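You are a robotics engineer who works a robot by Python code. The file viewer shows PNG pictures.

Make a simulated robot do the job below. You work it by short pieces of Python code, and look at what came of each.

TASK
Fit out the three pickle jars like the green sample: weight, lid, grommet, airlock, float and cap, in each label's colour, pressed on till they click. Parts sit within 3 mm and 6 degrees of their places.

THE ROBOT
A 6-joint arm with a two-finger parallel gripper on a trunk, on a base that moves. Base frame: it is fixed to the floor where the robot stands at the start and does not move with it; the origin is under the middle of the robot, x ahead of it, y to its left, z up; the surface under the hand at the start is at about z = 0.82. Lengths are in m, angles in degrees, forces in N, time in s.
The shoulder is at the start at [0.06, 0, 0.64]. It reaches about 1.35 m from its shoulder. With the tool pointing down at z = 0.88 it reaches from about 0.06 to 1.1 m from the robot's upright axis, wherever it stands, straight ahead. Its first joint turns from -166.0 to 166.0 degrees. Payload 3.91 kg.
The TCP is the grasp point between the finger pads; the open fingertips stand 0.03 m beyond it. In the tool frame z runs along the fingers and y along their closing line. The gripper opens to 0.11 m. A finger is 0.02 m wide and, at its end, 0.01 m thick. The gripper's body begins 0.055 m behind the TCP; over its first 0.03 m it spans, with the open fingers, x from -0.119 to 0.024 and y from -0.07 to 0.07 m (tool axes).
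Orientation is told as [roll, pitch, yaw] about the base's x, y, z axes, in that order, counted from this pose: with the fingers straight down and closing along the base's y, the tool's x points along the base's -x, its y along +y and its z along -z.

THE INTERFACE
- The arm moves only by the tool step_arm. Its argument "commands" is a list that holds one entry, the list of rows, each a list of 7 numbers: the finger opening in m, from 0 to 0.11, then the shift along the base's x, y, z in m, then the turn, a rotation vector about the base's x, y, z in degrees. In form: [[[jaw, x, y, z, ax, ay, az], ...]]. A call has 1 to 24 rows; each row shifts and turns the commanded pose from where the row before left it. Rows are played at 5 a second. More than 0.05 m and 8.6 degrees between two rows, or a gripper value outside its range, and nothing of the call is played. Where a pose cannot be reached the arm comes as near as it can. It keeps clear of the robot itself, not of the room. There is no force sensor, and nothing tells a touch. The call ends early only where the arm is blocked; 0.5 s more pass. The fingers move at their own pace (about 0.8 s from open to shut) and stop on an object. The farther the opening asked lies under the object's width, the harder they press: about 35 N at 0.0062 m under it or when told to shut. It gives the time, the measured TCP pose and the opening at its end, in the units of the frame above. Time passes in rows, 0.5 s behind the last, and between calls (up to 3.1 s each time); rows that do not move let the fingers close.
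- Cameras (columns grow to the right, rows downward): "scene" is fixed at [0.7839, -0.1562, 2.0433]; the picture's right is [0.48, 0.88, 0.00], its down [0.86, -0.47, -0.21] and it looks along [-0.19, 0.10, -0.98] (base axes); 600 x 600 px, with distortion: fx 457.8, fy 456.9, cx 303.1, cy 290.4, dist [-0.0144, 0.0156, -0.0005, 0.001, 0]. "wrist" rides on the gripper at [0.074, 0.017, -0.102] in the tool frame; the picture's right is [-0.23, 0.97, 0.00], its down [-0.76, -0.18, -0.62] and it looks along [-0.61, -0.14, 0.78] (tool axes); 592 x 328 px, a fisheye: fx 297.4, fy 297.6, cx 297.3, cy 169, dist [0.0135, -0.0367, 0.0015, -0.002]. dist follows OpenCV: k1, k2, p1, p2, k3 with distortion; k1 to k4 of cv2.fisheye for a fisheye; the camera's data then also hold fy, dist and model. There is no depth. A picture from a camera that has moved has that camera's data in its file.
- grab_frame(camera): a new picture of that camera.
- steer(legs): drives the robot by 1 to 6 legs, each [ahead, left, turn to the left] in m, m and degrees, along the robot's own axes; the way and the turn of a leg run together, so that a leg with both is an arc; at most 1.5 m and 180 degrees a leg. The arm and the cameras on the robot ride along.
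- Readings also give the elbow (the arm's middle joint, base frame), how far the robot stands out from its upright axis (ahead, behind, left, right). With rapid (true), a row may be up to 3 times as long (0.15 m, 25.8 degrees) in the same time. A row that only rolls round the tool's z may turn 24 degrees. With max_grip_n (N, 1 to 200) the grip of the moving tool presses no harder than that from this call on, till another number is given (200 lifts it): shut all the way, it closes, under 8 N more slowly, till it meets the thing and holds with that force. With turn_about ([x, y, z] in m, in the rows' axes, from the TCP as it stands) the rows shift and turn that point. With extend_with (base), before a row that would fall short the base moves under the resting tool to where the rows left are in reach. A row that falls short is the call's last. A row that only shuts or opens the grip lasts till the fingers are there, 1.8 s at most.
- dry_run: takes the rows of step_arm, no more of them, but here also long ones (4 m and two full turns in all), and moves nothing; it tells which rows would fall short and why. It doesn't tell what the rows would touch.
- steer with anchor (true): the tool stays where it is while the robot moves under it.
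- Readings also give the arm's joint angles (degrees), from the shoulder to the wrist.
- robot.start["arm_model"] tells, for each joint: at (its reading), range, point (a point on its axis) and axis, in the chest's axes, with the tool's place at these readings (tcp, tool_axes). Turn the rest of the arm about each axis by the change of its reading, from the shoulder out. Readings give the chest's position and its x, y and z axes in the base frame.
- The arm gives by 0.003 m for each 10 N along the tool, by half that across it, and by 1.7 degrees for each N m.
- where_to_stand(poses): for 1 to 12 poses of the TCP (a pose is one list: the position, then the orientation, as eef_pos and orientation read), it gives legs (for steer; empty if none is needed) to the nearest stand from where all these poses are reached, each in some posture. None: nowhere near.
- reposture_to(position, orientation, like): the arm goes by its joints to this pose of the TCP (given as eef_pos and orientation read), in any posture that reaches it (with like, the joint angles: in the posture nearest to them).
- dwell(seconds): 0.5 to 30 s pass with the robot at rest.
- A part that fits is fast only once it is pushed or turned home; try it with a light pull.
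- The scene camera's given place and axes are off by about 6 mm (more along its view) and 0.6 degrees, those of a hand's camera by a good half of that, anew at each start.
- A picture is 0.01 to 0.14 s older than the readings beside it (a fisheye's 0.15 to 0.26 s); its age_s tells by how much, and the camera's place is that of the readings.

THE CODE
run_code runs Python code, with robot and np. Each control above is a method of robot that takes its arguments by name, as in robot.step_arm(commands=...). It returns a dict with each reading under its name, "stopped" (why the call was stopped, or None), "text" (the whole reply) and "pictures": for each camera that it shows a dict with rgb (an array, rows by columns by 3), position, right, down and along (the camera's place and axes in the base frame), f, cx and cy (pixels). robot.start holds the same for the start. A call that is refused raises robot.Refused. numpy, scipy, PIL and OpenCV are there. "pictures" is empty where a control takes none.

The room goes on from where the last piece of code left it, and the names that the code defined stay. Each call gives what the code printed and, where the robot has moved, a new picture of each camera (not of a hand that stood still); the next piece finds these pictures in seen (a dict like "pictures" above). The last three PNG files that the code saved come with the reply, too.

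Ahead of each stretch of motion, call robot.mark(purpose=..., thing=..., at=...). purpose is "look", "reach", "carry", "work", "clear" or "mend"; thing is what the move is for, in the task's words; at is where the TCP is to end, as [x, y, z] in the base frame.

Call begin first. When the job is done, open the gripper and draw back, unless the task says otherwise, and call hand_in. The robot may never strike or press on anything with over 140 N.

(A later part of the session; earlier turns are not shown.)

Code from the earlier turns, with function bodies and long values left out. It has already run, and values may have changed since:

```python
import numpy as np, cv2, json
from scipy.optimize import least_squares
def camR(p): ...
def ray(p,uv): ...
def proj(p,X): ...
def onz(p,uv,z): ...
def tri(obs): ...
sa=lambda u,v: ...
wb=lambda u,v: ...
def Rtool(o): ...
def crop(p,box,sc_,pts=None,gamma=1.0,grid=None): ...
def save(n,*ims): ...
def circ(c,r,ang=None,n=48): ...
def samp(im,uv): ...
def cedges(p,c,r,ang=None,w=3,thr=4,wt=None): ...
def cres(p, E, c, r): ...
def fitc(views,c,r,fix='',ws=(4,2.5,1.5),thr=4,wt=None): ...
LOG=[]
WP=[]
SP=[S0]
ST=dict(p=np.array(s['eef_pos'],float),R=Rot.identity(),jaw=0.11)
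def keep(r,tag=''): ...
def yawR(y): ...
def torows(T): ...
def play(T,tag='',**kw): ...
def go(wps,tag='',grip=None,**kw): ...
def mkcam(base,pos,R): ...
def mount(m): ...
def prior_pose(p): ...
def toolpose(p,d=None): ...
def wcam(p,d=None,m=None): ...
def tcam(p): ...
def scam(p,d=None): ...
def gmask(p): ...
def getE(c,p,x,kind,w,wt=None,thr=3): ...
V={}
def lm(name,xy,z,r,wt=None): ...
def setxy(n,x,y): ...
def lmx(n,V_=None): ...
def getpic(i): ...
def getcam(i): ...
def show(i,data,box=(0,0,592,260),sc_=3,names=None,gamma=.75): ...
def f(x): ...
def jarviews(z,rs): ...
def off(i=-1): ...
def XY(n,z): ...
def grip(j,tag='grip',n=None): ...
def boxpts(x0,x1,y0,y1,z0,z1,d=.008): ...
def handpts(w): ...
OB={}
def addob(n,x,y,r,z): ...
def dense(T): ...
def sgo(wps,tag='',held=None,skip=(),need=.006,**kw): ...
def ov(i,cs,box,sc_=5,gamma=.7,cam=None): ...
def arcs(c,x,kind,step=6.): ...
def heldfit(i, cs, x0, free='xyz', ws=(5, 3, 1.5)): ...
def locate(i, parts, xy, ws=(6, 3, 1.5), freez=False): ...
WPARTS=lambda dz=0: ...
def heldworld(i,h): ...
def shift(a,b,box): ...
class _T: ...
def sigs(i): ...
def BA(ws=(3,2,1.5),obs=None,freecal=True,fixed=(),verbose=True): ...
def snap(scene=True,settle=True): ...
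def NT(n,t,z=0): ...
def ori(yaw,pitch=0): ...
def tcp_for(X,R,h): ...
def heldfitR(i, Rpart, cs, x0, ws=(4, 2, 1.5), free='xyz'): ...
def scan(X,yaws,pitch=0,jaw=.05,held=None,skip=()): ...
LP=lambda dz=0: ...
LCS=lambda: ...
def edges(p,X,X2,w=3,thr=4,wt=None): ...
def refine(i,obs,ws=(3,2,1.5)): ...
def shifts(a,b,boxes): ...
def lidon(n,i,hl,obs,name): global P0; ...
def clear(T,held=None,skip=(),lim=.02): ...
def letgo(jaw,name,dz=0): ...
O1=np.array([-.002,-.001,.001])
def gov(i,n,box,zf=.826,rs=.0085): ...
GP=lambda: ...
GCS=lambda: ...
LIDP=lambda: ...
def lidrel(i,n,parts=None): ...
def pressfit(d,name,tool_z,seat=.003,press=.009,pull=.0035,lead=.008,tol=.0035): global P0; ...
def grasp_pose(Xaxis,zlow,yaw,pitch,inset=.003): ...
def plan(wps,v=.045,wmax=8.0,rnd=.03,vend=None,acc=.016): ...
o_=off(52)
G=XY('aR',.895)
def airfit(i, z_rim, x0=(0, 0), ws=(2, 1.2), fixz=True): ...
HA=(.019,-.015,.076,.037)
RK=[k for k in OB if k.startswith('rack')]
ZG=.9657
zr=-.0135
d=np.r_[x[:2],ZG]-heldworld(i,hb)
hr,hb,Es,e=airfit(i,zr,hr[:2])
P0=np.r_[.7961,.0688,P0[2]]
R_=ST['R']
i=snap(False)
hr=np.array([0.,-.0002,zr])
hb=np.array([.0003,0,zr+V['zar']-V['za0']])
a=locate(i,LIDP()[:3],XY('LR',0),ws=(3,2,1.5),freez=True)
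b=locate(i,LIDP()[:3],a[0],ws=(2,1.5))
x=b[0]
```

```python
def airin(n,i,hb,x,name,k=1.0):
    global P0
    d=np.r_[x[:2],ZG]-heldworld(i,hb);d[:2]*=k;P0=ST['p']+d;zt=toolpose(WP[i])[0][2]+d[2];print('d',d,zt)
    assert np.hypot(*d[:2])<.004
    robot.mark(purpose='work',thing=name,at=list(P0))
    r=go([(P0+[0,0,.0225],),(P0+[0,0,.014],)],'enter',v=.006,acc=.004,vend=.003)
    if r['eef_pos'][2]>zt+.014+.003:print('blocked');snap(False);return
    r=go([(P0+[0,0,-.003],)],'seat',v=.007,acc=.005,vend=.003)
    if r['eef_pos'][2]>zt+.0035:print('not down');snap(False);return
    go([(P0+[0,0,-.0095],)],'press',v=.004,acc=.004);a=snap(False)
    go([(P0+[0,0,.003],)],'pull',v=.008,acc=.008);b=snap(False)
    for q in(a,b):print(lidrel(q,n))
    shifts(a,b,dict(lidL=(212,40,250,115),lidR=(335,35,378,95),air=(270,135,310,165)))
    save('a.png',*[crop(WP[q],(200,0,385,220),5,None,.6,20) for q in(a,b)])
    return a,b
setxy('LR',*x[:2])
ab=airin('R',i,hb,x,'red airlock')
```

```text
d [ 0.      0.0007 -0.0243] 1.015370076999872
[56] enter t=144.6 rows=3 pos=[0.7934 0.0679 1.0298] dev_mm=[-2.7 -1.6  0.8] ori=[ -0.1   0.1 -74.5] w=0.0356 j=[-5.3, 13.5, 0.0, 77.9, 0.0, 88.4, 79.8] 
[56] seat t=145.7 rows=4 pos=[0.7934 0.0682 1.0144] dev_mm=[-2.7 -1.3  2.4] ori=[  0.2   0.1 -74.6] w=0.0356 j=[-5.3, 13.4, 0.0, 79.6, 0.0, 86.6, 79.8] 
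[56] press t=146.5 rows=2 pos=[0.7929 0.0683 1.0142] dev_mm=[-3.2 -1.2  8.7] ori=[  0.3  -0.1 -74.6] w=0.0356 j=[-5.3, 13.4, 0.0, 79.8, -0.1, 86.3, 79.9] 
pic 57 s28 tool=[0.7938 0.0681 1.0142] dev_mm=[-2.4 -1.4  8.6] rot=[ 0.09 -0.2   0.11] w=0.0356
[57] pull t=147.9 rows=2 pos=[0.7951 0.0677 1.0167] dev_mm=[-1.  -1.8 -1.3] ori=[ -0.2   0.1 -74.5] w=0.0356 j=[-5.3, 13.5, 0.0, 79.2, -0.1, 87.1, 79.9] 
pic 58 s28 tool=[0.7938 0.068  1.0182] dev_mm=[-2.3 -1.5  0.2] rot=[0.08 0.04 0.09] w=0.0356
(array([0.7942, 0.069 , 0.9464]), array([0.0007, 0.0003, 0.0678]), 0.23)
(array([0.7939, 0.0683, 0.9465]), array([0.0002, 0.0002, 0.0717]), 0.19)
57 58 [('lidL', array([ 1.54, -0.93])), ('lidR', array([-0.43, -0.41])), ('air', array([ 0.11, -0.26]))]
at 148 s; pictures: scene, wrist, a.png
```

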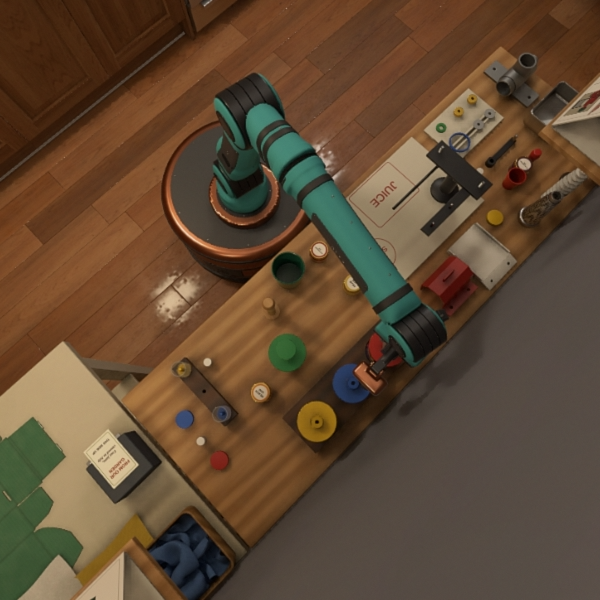

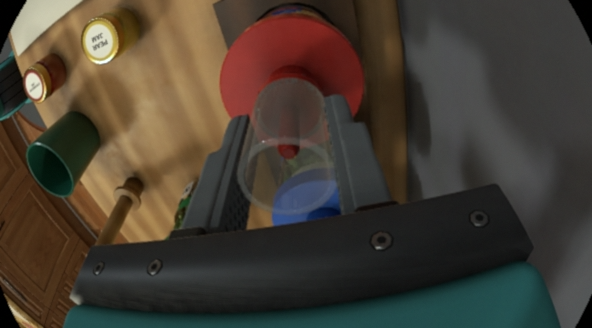

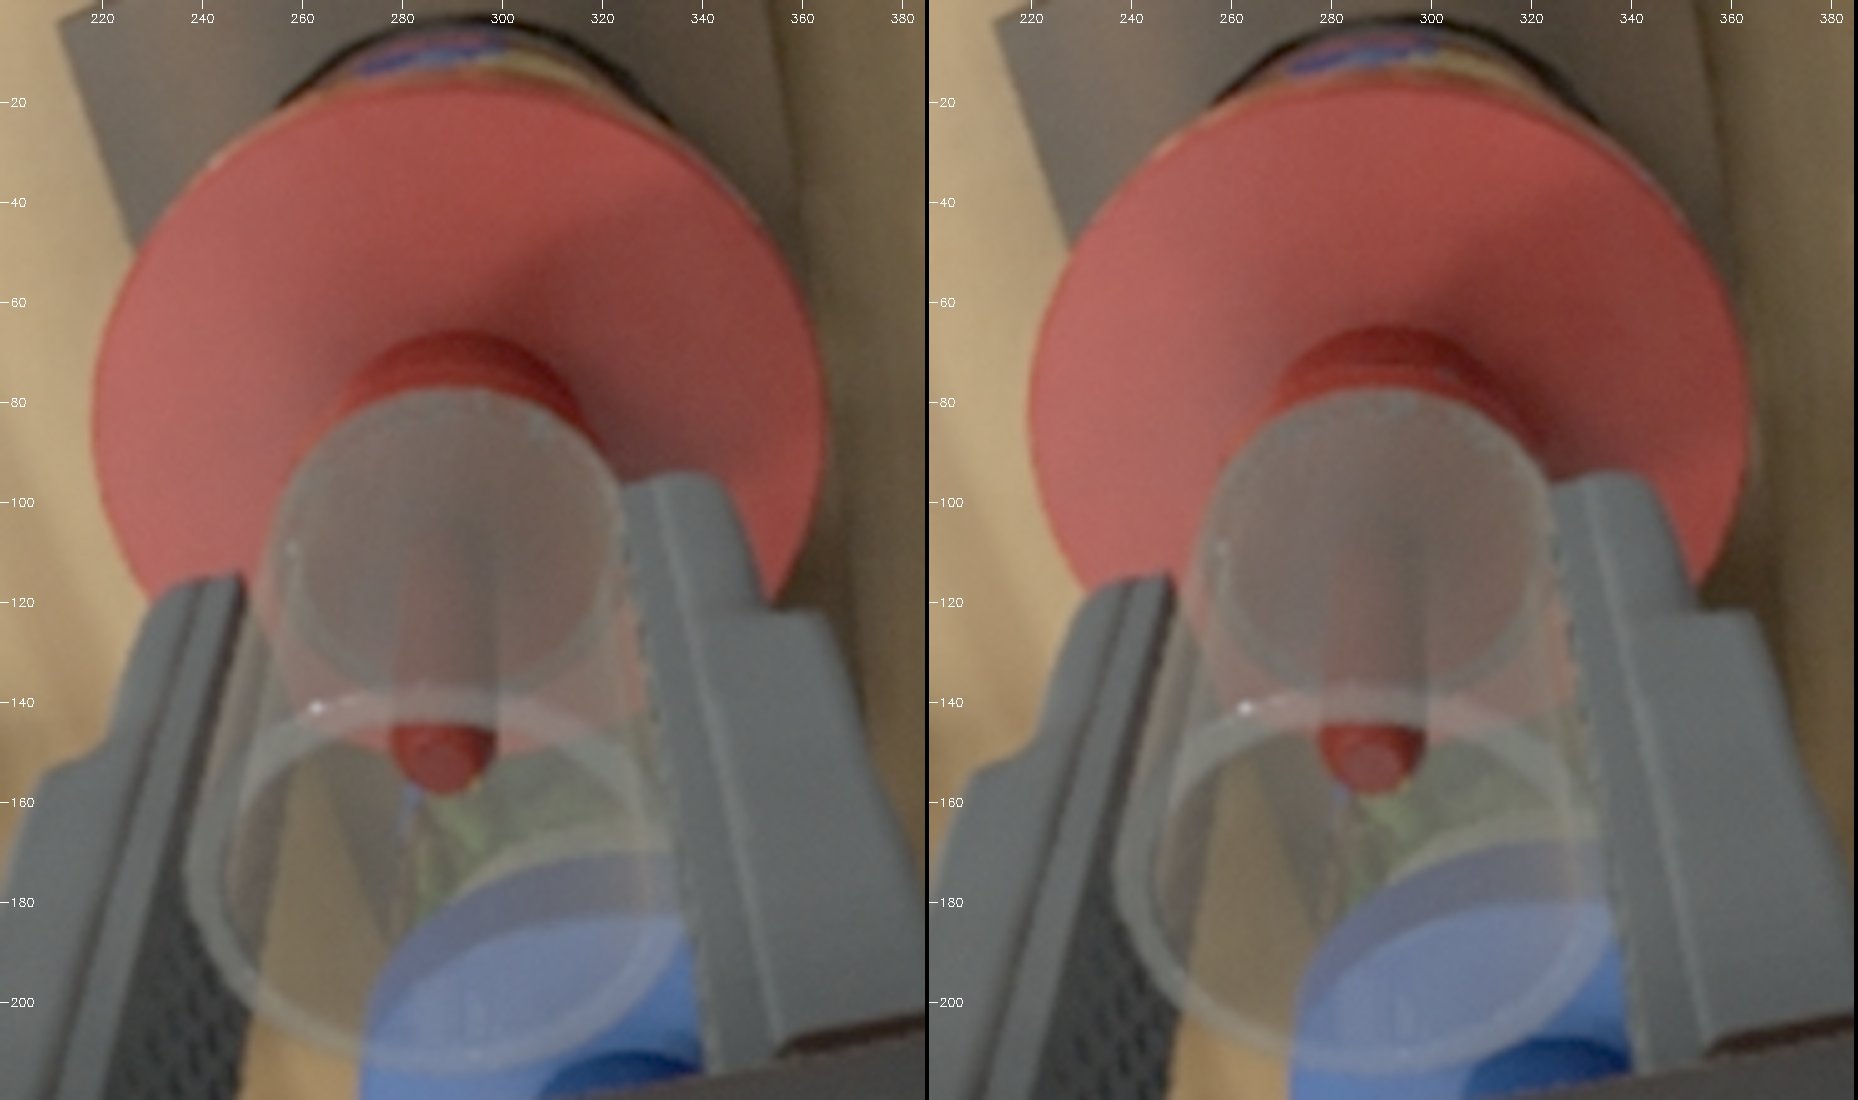

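```python
robot.mark(purpose='mend',thing='red airlock',at=list(XY('LR',1.04)))
go([(P0+[0,0,.025],)],'lift clear',v=.012,acc=.008);i=snap(False)
a=locate(i,LIDP()[:3],XY('LR',0),ws=(3,2,1.5),freez=True);b=locate(i,LIDP()[:3],a[0],ws=(2,1.5));print(a[::2],b[::2],heldworld(i,hb));x=b[0]
save('a.png',*[crop(WP[q],(250,45,335,100),11,[proj(getcam(q),circ([*x[:2],ZG],V['rg'],n=24))],.6,10) for q in(56,i)])
```

```text
[58] lift clear t=149.5 rows=3 pos=[0.7932 0.0685 1.04  ] dev_mm=[-2.9 -1.  -0. ] ori=[ -0.2   0.2 -74.5] w=0.0356 j=[-5.3, 13.7, 0.0, 76.6, 0.0, 89.6, 79.9] 
pic 59 s28 tool=[0.7931 0.069  1.0403] dev_mm=[-3.1 -0.6  0.2] rot=[0.15 0.23 0.16] w=0.0356
(array([ 0.7927,  0.0686, -0.0011]), 0.3) (array([0.7929, 0.0688, 0.    ]), 0.26) [0.7928 0.0694 0.9906]
at 150 s; pictures: scene, wrist, a.png
```

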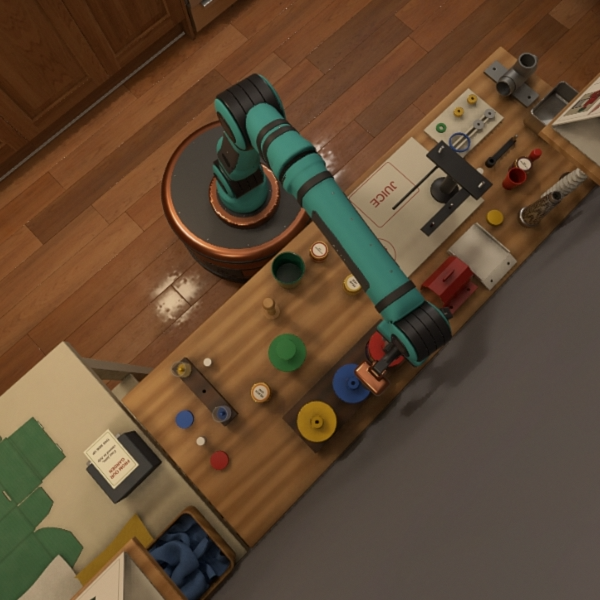

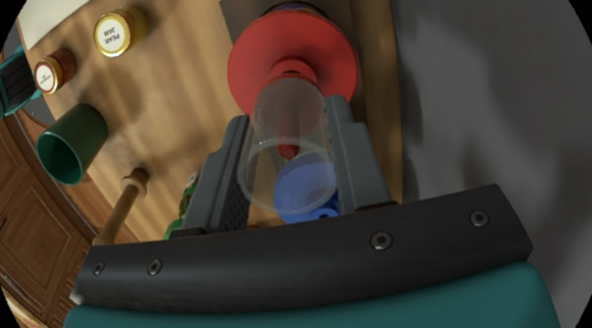

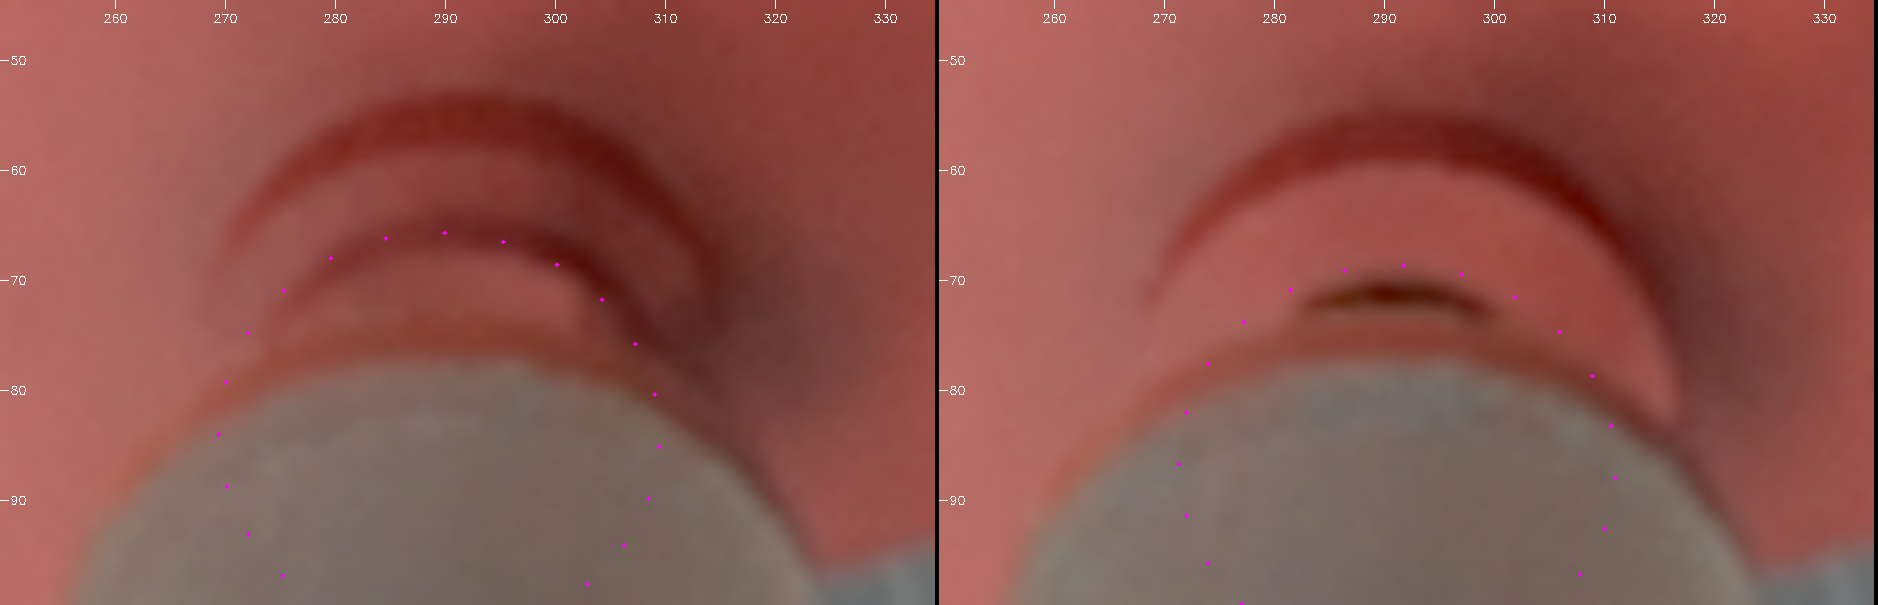

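```python
X,rel,e=lidrel(i,'R');print(rel,e)
t,R=toolpose(WP[i]);d=R@(rel-[.0004,.0002,.0678]);print(d);P0=ST['p']+d
robot.mark(purpose='mend',thing='red airlock',at=list(XY('LR',1.014)))
r=go([(P0+[0,0,.012],),(P0+[0,0,-.003],)],'seat',v=.008,acc=.005,vend=.003)
if r['eef_pos'][2]<1.0142+.003:
    go([(P0+[0,0,-.0095],)],'press',v=.004,acc=.004);a=snap(False)
    go([(P0+[0,0,-.002],),(P0+[0,0,.0015],)],'pull',v=.005,acc=.005,vend=.001);b=snap(False)
    for q in(a,b):print(lidrel(q,'R'))
    shifts(a,b,dict(lidL=(212,40,250,115),lidR=(335,35,378,95),air=(270,135,310,165),jam=(75,5,145,70)))
```

```text
[-0.0004 -0.0001  0.0949] 0.22
[-0.0002 -0.0008 -0.0271]
[59] seat t=151.3 rows=5 pos=[0.7923 0.0669 1.0204] dev_mm=[-3.6 -1.9 10.4] ori=[  0.3  -0.1 -74.6] w=0.0356 j=[-5.2, 13.4, 0.0, 79.1, 0.0, 87.1, 79.7]
at 151 s; pictures: scene, wrist
```

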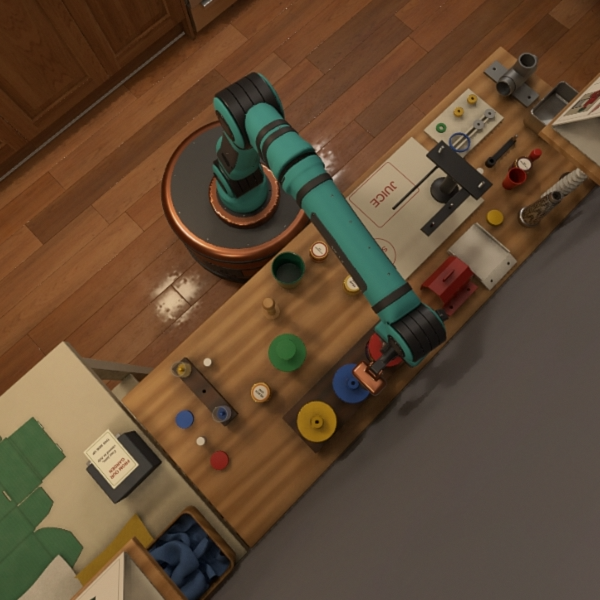

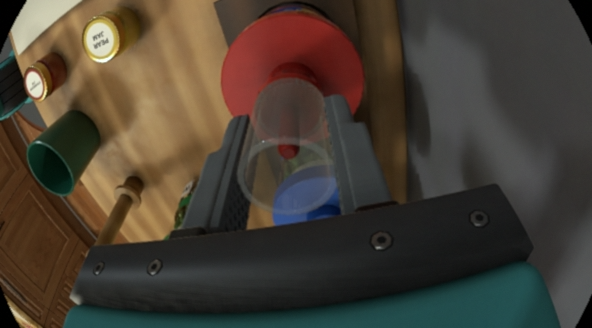

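```python
i=snap(False)
print(lidrel(i,'R'),lidrel(i,'R',LIDP()[:3]))
for q in(56,57,58,59):print(q,lidrel(q,'R',LIDP()[:3])[1],WP[q]['e']['cp'])
for q in(56,57,59,i):print(q,airfit(q,zr,(0,0),ws=(1.5,1.2))[:2])
print(ST['p'])
```

```text
pic 60 s28 tool=[0.7928 0.0672 1.0205] dev_mm=[-3.1 -1.5 10.5] rot=[-0.    0.14  0.14] w=0.0356
(array([0.7931, 0.0685, 0.9464]), array([0.0011, 0.0008, 0.074 ]), 0.17) (array([0.7931, 0.0684, 0.9466]), array([0.001 , 0.0008, 0.0739]), 0.24)
56 [0.0009 0.0002 0.0936] [0.7961 0.0688 1.0393]
57 [0.0006 0.0003 0.0677] [0.7961 0.0695 1.0055]
58 [0.     0.0002 0.0715] [0.7961 0.0695 1.018 ]
59 [-0.0006 -0.0002  0.0947] [0.7961 0.0695 1.04  ]
56 (array([-0.0001, -0.0001, -0.0135]), array([ 0.0004, -0.    ,  0.0497]))
57 (array([ 0.    , -0.0003, -0.0135]), array([0.0005, 0.0001, 0.0497]))
59 (array([ 0.    , -0.0003, -0.0135]), array([ 0.0003, -0.    ,  0.0497]))
60 (array([ 0.    , -0.0003, -0.0135]), array([0.0004, 0.0001, 0.0497]))
[0.7959 0.0688 1.01  ]
at 152 s; pictures: scene, wrist
```

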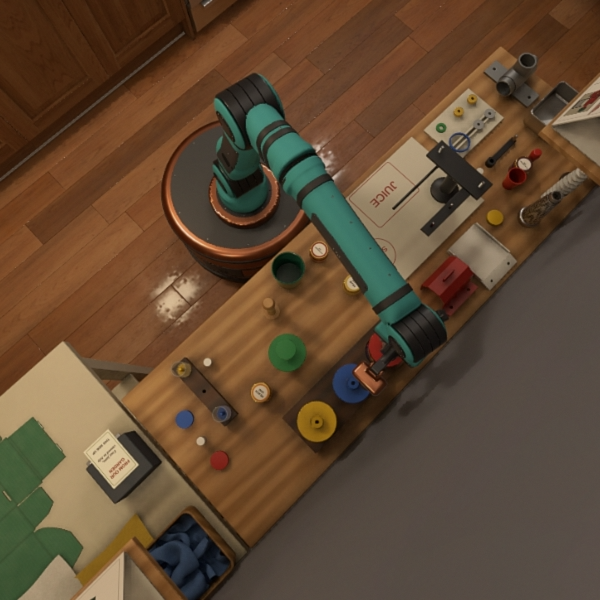

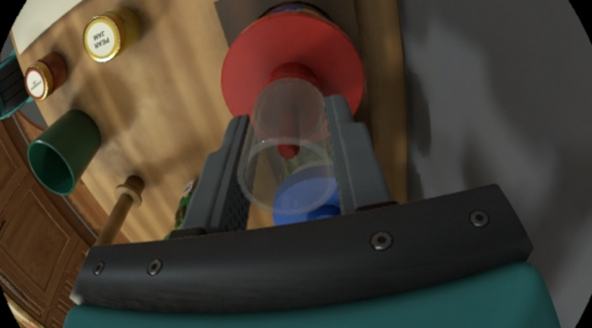

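```python
R_=ST['R'];Pq=np.r_[.7963,.0695,1.0225]
play([(np.r_[ST['p'][:2],1.019],R_,0.),(Pq,R_,0.)],'lift, shift');i=snap(False)
print(lidrel(i,'R',LIDP()[:3]))
```

```text
[60] lift, shift t=152.6 rows=2 pos=[0.7939 0.0677 1.0225] dev_mm=[-2.4 -1.8  0. ] ori=[ -0.2   0.1 -74.5] w=0.0356 j=[-5.3, 13.5, 0.0, 78.7, 0.0, 87.6, 79.8] 
pic 61 s28 tool=[0.7939 0.0678 1.0225] dev_mm=[-2.4 -1.7 -0. ] rot=[0.05 0.15 0.21] w=0.0356
(array([0.7938, 0.0684, 0.9465]), array([0.0005, 0.0002, 0.076 ]), 0.35)
at 153 s; pictures: scene, wrist
```

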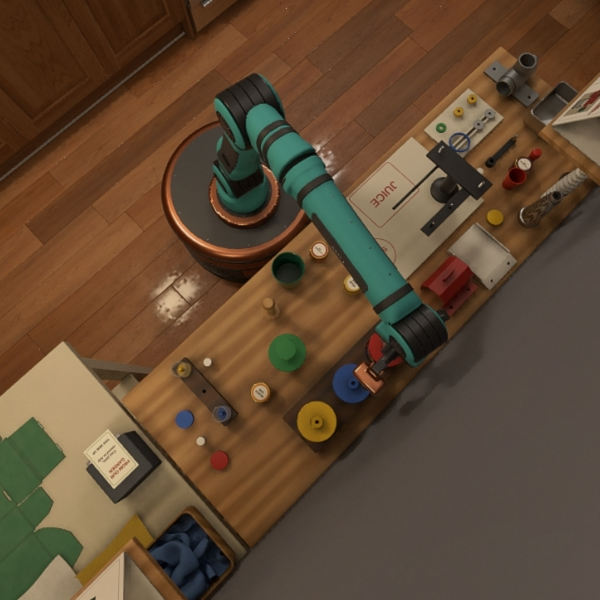

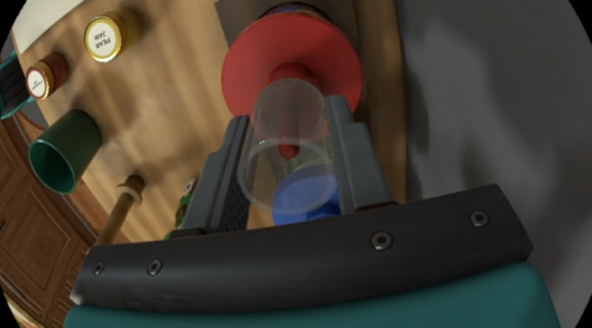

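```python
P0=np.r_[.7964,.0696,1.0142]
r=go([(P0+[0,0,.001],)],'seat',v=.004,acc=.004)
if r['eef_pos'][2]<1.0142+.004:
    go([(P0+[0,0,-.009],)],'press',v=.004,acc=.004);a=snap(False)
    go([(P0+[0,0,-.002],),(P0+[0,0,.0015],)],'pull',v=.005,acc=.005,vend=.001);b=snap(False)
    for q in(a,b):print(lidrel(q,'R',LIDP()[:3]))
    shifts(a,b,dict(lidL=(212,40,250,115),lidR=(335,35,378,95),air=(270,135,310,165),jam=(75,5,145,70)))
else:
    i=snap(False);print(lidrel(i,'R',LIDP()[:3]))
```

```text
[61] seat t=154.1 rows=2 pos=[0.7936 0.0665 1.0153] dev_mm=[-2.8 -3.1  0.1] ori=[ -0.2   0.1 -74.5] w=0.0356 j=[-5.2, 13.5, 0.0, 79.4, 0.0, 87.0, 79.8] 
[61] press t=154.9 rows=3 pos=[0.7943 0.068  1.0139] dev_mm=[-2.1 -1.6  8.7] ori=[  0.2   0.1 -74.6] w=0.0356 j=[-5.3, 13.5, 0.0, 79.7, 0.0, 86.5, 79.8] 
pic 62 s28 tool=[0.7943 0.0684 1.0141] dev_mm=[-2.1 -1.2  8.9] rot=[0.14 0.01 0.19] w=0.0356
[62] pull t=156.7 rows=4 pos=[0.7941 0.068  1.016 ] dev_mm=[-2.3 -1.6  0.3] ori=[ -0.1   0.2 -74.5] w=0.0356 j=[-5.3, 13.5, 0.0, 79.3, 0.0, 87.1, 79.8] 
pic 63 s28 tool=[0.7945 0.0681 1.0163] dev_mm=[-1.9 -1.5  0.6] rot=[0.09 0.11 0.15] w=0.0356
(array([0.7944, 0.0693, 0.9466]), array([0.0007, 0.0003, 0.0674]), 0.32)
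(array([0.794 , 0.0684, 0.9459]), array([ 0.0002, -0.0003,  0.0704]), 0.37)
62 63 [('lidL', array([ 0.72, -0.53])), ('lidR', array([-0.85, -0.14])), ('air', array([ 0.06, -0.15])), ('jam', array([ 1.41, -0.49]))]
at 157 s; pictures: scene, wrist
```

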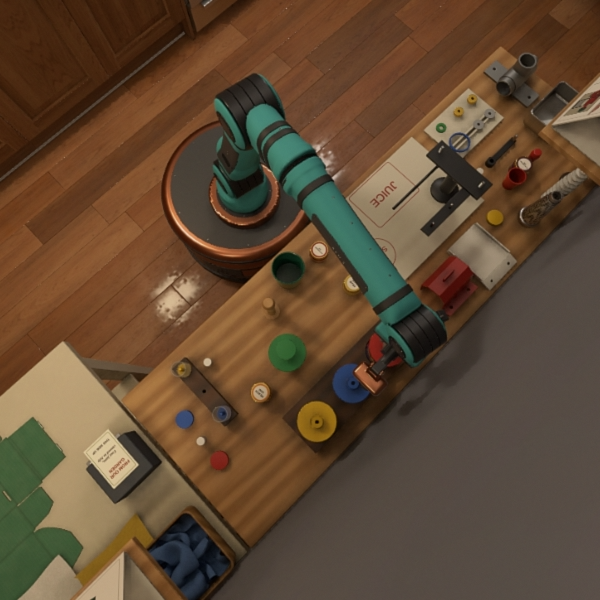

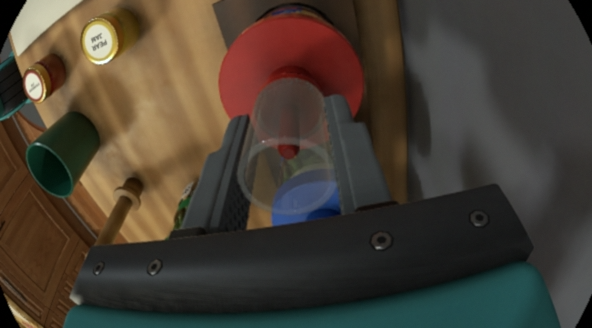

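```python
robot.mark(purpose='mend',thing='red airlock',at=list(XY('LR',1.04)))
go([(P0+[0,0,.026],)],'lift clear',v=.012,acc=.008);i=snap(False)
print(lidrel(i,'R',LIDP()[:3]),airfit(i,zr,(0,0),ws=(1.5,1.2))[:2])
save('a.png',*[crop(WP[q],(255,45,330,100),8,None,.6,10) for q in(56,59,i)])
```

```text
[63] lift clear t=158.3 rows=3 pos=[0.7942 0.068  1.041 ] dev_mm=[-2.2 -1.6  0.8] ori=[ -0.1   0.2 -74.5] w=0.0356 j=[-5.3, 13.7, 0.0, 76.5, 0.0, 89.7, 79.8] 
pic 64 s28 tool=[0.7943 0.0682 1.0411] dev_mm=[-2.1 -1.4  0.9] rot=[0.18 0.14 0.2 ] w=0.0356
(array([0.7935, 0.0684, 0.9461]), array([ 0.0001, -0.0006,  0.095 ]), 0.26) (array([ 0.    , -0.0003, -0.0135]), array([ 0.0003, -0.    ,  0.0497]))
at 159 s; pictures: scene, wrist, a.png
```

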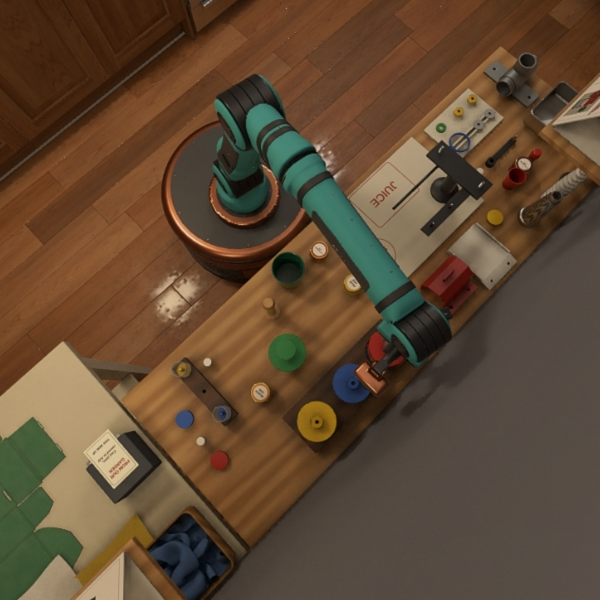

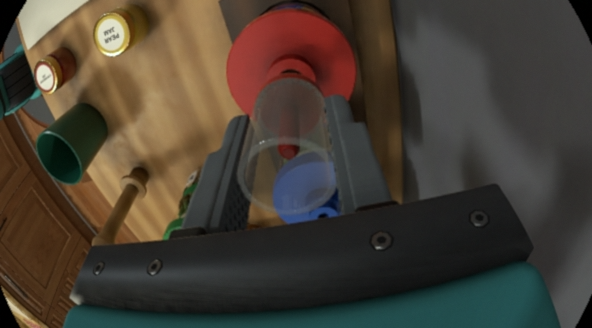

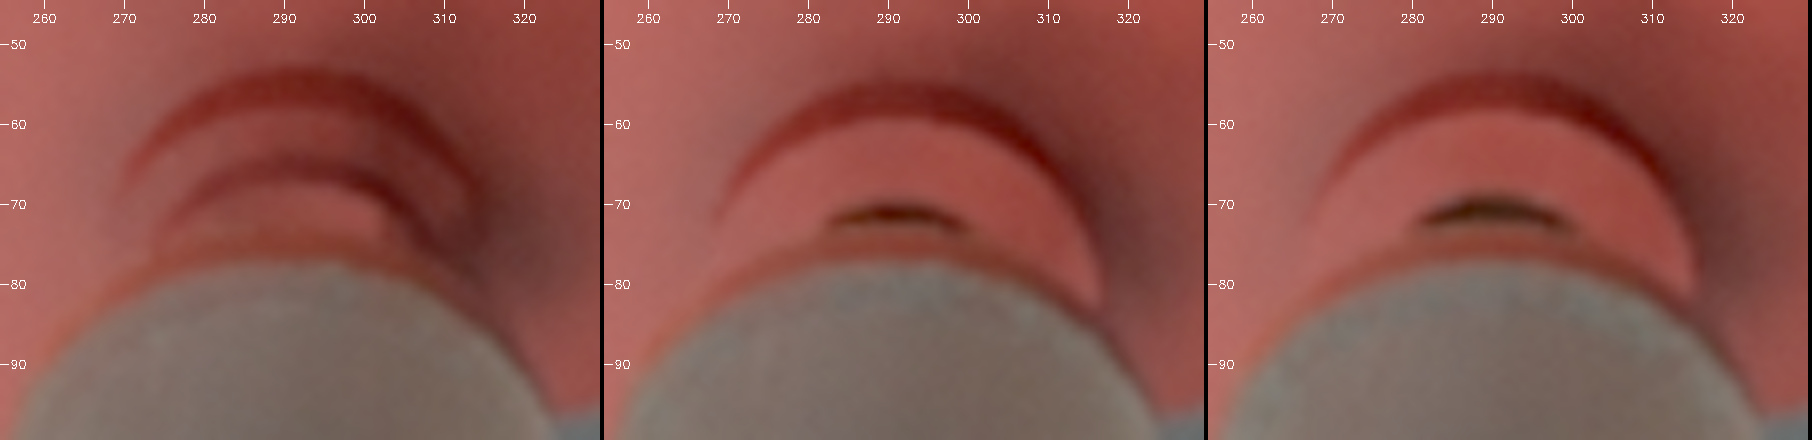

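```python
import inspect
print(ST,P0)
for e in LOG[-22:]:
    print({k:(np.round(v,4) if isinstance(v,np.ndarray) else v) for k,v in e.items() if k in('tag','t','pos','cp','w','ori')})
save('a.png',crop(WP[64],(0,0,592,328),3))
save('b.png',crop(SP[-1],(0,0,600,600),2))
```

```text
{'p': array([0.7964, 0.0696, 1.0402]), 'R': Rotation.from_matrix(array([[ 0.2639,  0.9646,  0.    ],
                            [-0.9646,  0.2639, -0.    ],
                            [-0.    ,  0.    ,  1.    ]])), 'jaw': 0.0, 'txt': 'time_s: 158.8\neef_pos: [0.7941, 0.0681, 1.0411]\norientation: [-0.1, 0.2, -74.5]\nwidth: 0.0356\njoint angles: [-5.3, 13.7, 0.0, 76.5, 0.0, 89.7, 79.8]\nelbow: [0.2439, 0.019, 1.2028]\nrobot x, y, heading: [-0.0009, 0.0009, 0.1]\nstands out: [0.869, 0.305, 0.305, 0.305]\nchest position: [0.0629, 0.0002, 0.6393]\nchest axes: [[1.0, 0.0, -0.0042], [0.0, 1.0, -0.0003], [0.0042, 0.0003, 1.0]]'} [0.7964 0.0696 1.0142]
{'tag': 'rest', 'pos': array([0.7928, 0.071 , 1.035 ]), 'ori': array([  0.2,   0.1, -74.6]), 'w': 0.0356, 'cp': array([0.7962, 0.0714, 1.0303]), 't': 142.3}
{'tag': 'lift, shift', 'pos': array([0.7933, 0.0668, 1.0398]), 'ori': array([ -0.1,   0.1, -74.6]), 'w': 0.0356, 'cp': array([0.7961, 0.0688, 1.0393]), 't': 143.2}
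{'tag': 'rest', 'pos': array([0.7933, 0.0668, 1.04  ]), 'ori': array([ -0.1,   0.1, -74.6]), 'w': 0.0356, 'cp': array([0.7961, 0.0688, 1.0393]), 't': 143.7}
{'tag': 'enter', 'pos': array([0.7934, 0.0679, 1.0298]), 'ori': array([ -0.1,   0.1, -74.5]), 'w': 0.0356, 'cp': array([0.7961, 0.0695, 1.029 ]), 't': 144.6}
{'tag': 'seat', 'pos': array([0.7934, 0.0682, 1.0144]), 'ori': array([  0.2,   0.1, -74.6]), 'w': 0.0356, 'cp': array([0.7961, 0.0695, 1.012 ]), 't': 145.7}
{'tag': 'press', 'pos': array([0.7929, 0.0683, 1.0142]), 'ori': array([  0.3,  -0.1, -74.6]), 'w': 0.0356, 'cp': array([0.7961, 0.0695, 1.0055]), 't': 146.5}
{'tag': 'rest', 'pos': array([0.793 , 0.0683, 1.0141]), 'ori': array([  0.2,   0. , -74.6]), 'w': 0.0356, 'cp': array([0.7961, 0.0695, 1.0055]), 't': 147.0}
{'tag': 'pull', 'pos': array([0.7951, 0.0677, 1.0167]), 'ori': array([ -0.2,   0.1, -74.5]), 'w': 0.0356, 'cp': array([0.7961, 0.0695, 1.018 ]), 't': 147.9}
{'tag': 'rest', 'pos': array([0.7948, 0.0675, 1.0172]), 'ori': array([ -0.1,   0.1, -74.6]), 'w': 0.0356, 'cp': array([0.7961, 0.0695, 1.018 ]), 't': 148.4}
{'tag': 'lift clear', 'pos': array([0.7932, 0.0685, 1.04  ]), 'ori': array([ -0.2,   0.2, -74.5]), 'w': 0.0356, 'cp': array([0.7961, 0.0695, 1.04  ]), 't': 149.5}
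{'tag': 'rest', 'pos': array([0.7928, 0.0685, 1.0403]), 'ori': array([ -0.2,   0.2, -74.5]), 'w': 0.0356, 'cp': array([0.7961, 0.0695, 1.04  ]), 't': 150.0}
{'tag': 'seat', 'pos': array([0.7923, 0.0669, 1.0204]), 'ori': array([  0.3,  -0.1, -74.6]), 'w': 0.0356, 'cp': array([0.7959, 0.0688, 1.01  ]), 't': 151.3}
{'tag': 'rest', 'pos': array([0.7927, 0.0669, 1.0203]), 'ori': array([ -0.2,   0. , -74.6]), 'w': 0.0356, 'cp': array([0.7959, 0.0688, 1.01  ]), 't': 151.8}
{'tag': 'lift, shift', 'pos': array([0.7939, 0.0677, 1.0225]), 'ori': array([ -0.2,   0.1, -74.5]), 'w': 0.0356, 'cp': array([0.7963, 0.0695, 1.0225]), 't': 152.6}
{'tag': 'rest', 'pos': array([0.794 , 0.0677, 1.0226]), 'ori': array([ -0.2,   0.1, -74.5]), 'w': 0.0356, 'cp': array([0.7963, 0.0695, 1.0225]), 't': 153.1}
{'tag': 'seat', 'pos': array([0.7936, 0.0665, 1.0153]), 'ori': array([ -0.2,   0.1, -74.5]), 'w': 0.0356, 'cp': array([0.7964, 0.0696, 1.0152]), 't': 154.1}
{'tag': 'press', 'pos': array([0.7943, 0.068 , 1.0139]), 'ori': array([  0.2,   0.1, -74.6]), 'w': 0.0356, 'cp': array([0.7964, 0.0696, 1.0052]), 't': 154.9}
{'tag': 'rest', 'pos': array([0.7946, 0.0679, 1.0138]), 'ori': array([  0. ,   0.2, -74.5]), 'w': 0.0356, 'cp': array([0.7964, 0.0696, 1.0052]), 't': 155.4}
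{'tag': 'pull', 'pos': array([0.7941, 0.068 , 1.016 ]), 'ori': array([ -0.1,   0.2, -74.5]), 'w': 0.0356, 'cp': array([0.7964, 0.0696, 1.0157]), 't': 156.7}
{'tag': 'rest', 'pos': array([0.7941, 0.068 , 1.0162]), 'ori': array([ -0.1,   0.2, -74.5]), 'w': 0.0356, 'cp': array([0.7964, 0.0696, 1.0157]), 't': 157.2}
{'tag': 'lift clear', 'pos': array([0.7942, 0.068 , 1.041 ]), 'ori': array([ -0.1,   0.2, -74.5]), 'w': 0.0356, 'cp': array([0.7964, 0.0696, 1.0402]), 't': 158.3}
{'tag': 'rest', 'pos': array([0.7941, 0.0681, 1.0411]), 'ori': array([ -0.1,   0.2, -74.5]), 'w': 0.0356, 'cp': array([0.7964, 0.0696, 1.0402]), 't': 158.8}
at 159 s; pictures: a.png, b.png
```

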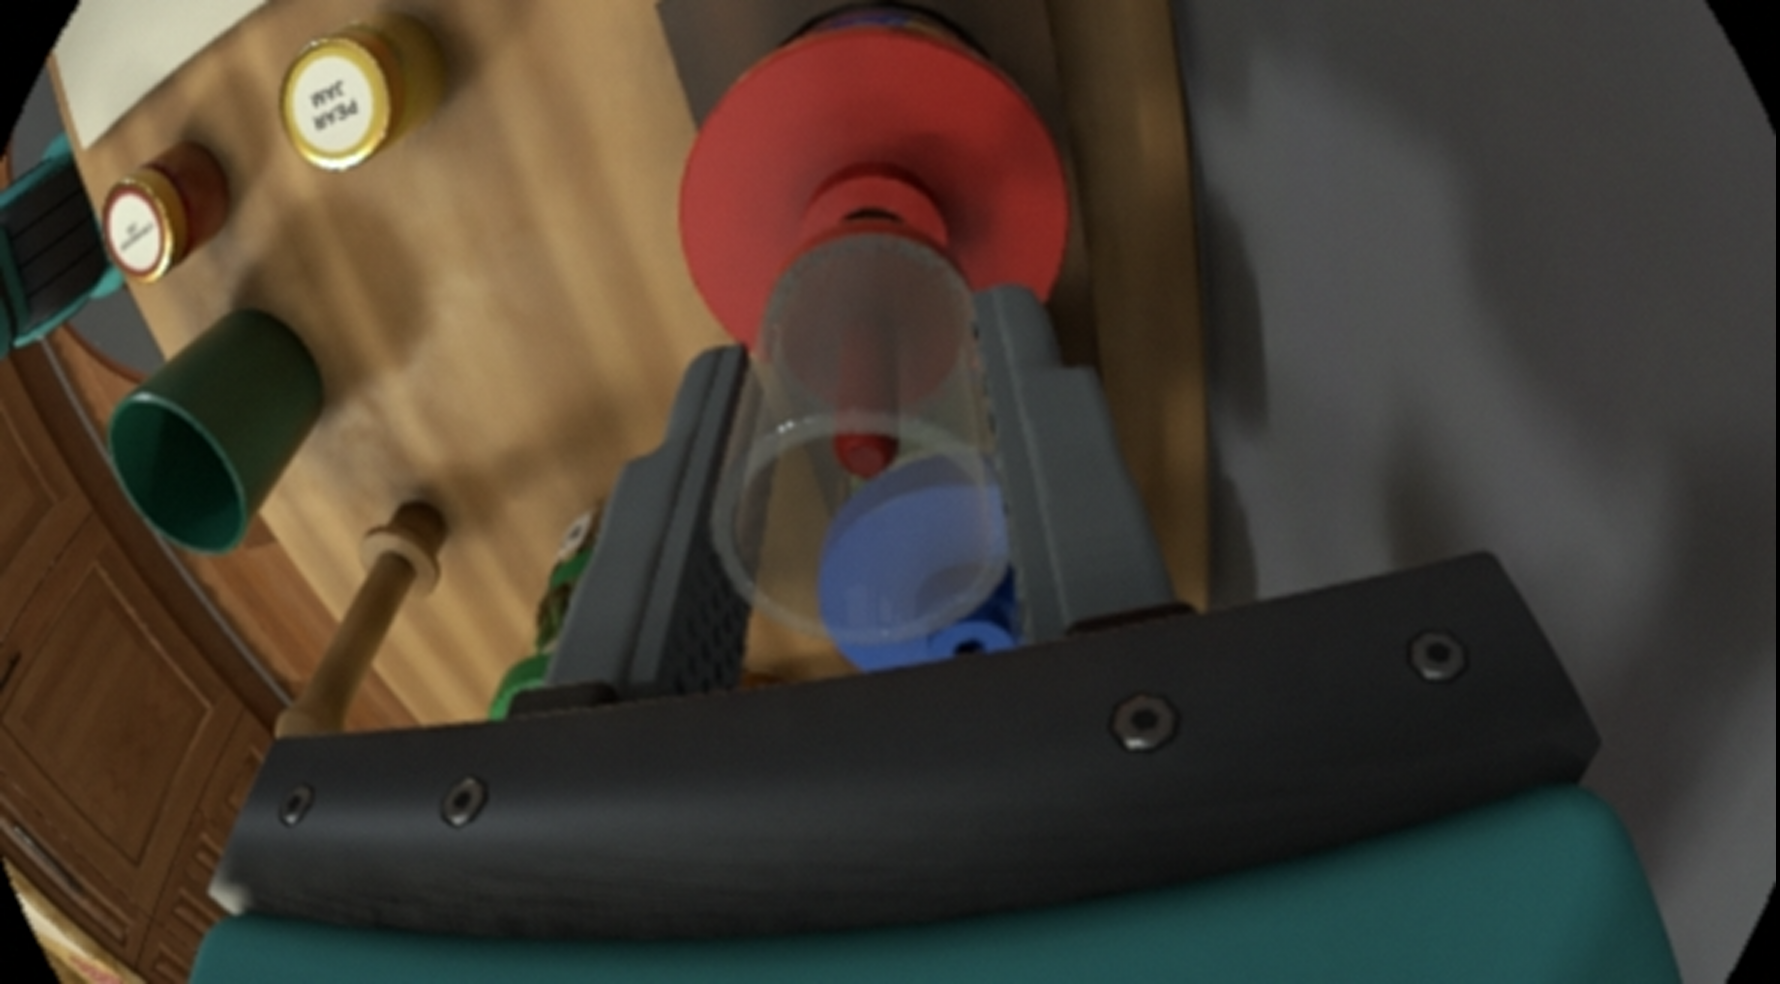

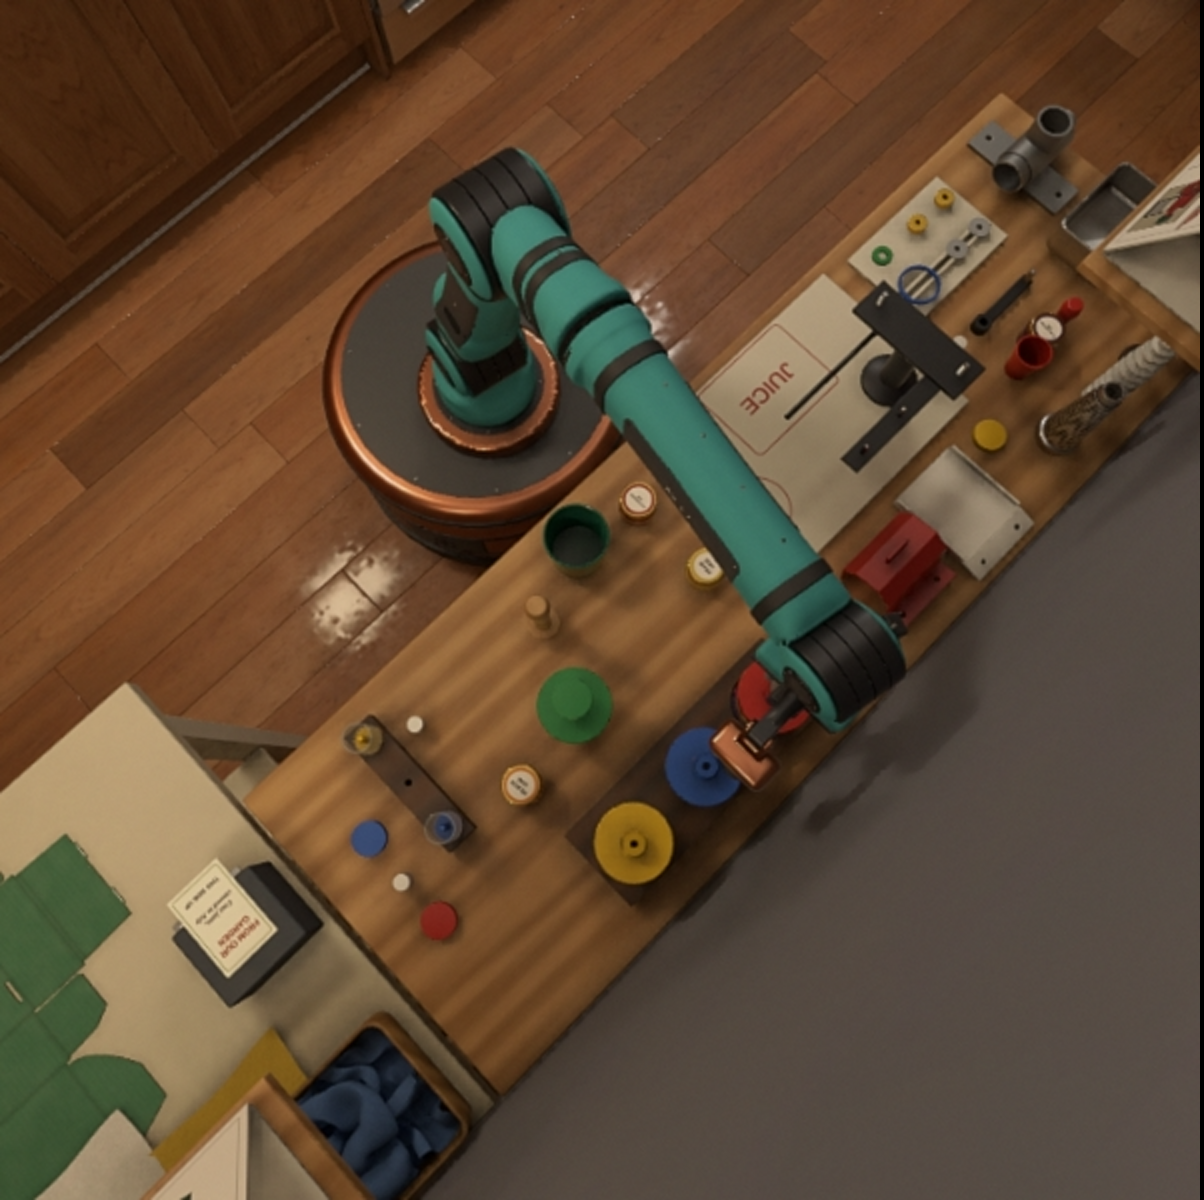

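```python
for i in range(52,65):
    try:
        e=WP[i]['e'];X,rel,q=lidrel(i,'R',LIDP()[:3]);print(i,e['t'],e['tag'],np.round(toolpose(WP[i])[0],4),'cmd',np.round(e['cp'],4),'lid',np.round(X,4),'rel',np.round(rel,4),q)
    except Exception as ex: print(i,ex)
```

```text
52 132.9 rest [ 0.6623 -0.3767  0.9506] cmd [ 0.6651 -0.376   0.951 ] lid [ 0.7368 -0.1446  1.0284] rel [ 0.2043  0.1336 -0.0767] 1.25
53 135.5 rest [ 0.6629 -0.3773  0.8968] cmd [ 0.6661 -0.3768  0.8954] lid [0.7899 0.0766 0.9461] rel [ 0.4035  0.2441 -0.0473] 0.89
54 140.7 rest [0.7938 0.0687 1.0471] cmd [0.7956 0.0694 1.047 ] lid [0.7941 0.0679 0.9449] rel [-0.001   0.0001  0.1021] 0.16
55 142.3 rest [0.7928 0.0706 1.0354] cmd [0.7962 0.0714 1.0303] lid [0.7935 0.0688 0.9458] rel [-0.0021 -0.0003  0.0896] 0.29
56 143.7 rest [0.794  0.0669 1.0396] cmd [0.7961 0.0688 1.0393] lid [0.7938 0.068  0.9461] rel [0.0009 0.0002 0.0936] 0.23
57 147.0 rest [0.7938 0.0681 1.0142] cmd [0.7961 0.0695 1.0055] lid [0.7941 0.0689 0.9465] rel [0.0006 0.0003 0.0677] 0.37
58 148.4 rest [0.7938 0.068  1.0182] cmd [0.7961 0.0695 1.018 ] lid [0.7939 0.0681 0.9467] rel [0.     0.0002 0.0715] 0.37
59 150.0 rest [0.7931 0.069  1.0403] cmd [0.7961 0.0695 1.04  ] lid [0.7927 0.0686 0.9456] rel [-0.0006 -0.0002  0.0947] 0.28
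60 151.8 rest [0.7928 0.0672 1.0205] cmd [0.7959 0.0688 1.01  ] lid [0.7931 0.0684 0.9466] rel [0.001  0.0008 0.0739] 0.24
61 153.1 rest [0.7939 0.0678 1.0225] cmd [0.7963 0.0695 1.0225] lid [0.7938 0.0684 0.9465] rel [0.0005 0.0002 0.076 ] 0.35
62 155.4 rest [0.7943 0.0684 1.0141] cmd [0.7964 0.0696 1.0052] lid [0.7944 0.0693 0.9466] rel [0.0007 0.0003 0.0674] 0.32
63 157.2 rest [0.7945 0.0681 1.0163] cmd [0.7964 0.0696 1.0157] lid [0.794  0.0684 0.9459] rel [ 0.0002 -0.0003  0.0704] 0.37
64 158.8 rest [0.7943 0.0682 1.0411] cmd [0.7964 0.0696 1.0402] lid [0.7935 0.0684 0.9461] rel [ 0.0001 -0.0006  0.095 ] 0.26
at 159 s; pictures: none, as the robot has not moved
```

```python
robot.mark(purpose='mend',thing='red grommet and airlock',at=list(P0))
go([((0.7964,0.0694,1.0228),)],'over collar',v=.012,acc=.006,vend=.003);i=snap(False)
print(lidrel(i,'R',LIDP()[:3]))
save('a.png',*[crop(WP[q],(200,0,385,220),4,None,.6,20) for q in(61,i)])
shifts(61,i,dict(lidL=(212,40,250,115),lidR=(335,35,378,95),air=(270,135,310,165)))
```

```text
[64] over collar t=159.9 rows=4 pos=[0.7943 0.0687 1.0233] dev_mm=[-2.1 -0.7  0.5] ori=[ -0.1   0.2 -74.6] w=0.0356 j=[-5.3, 13.6, 0.0, 78.4, 0.0, 87.8, 79.8] 
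pic 65 s28 tool=[0.7943 0.0681 1.0243] dev_mm=[-2.1 -1.3  1.5] rot=[0.12 0.15 0.15] w=0.0356
(array([0.7937, 0.0687, 0.948 ]), array([ 0.0005, -0.0002,  0.0763]), 0.27)
61 65 [('lidL', array([-0.57, -0.27])), ('lidR', array([-1.45, -0.35])), ('air', array([-0.06, -0.03]))]
at 160 s; pictures: scene, wrist, a.png
```

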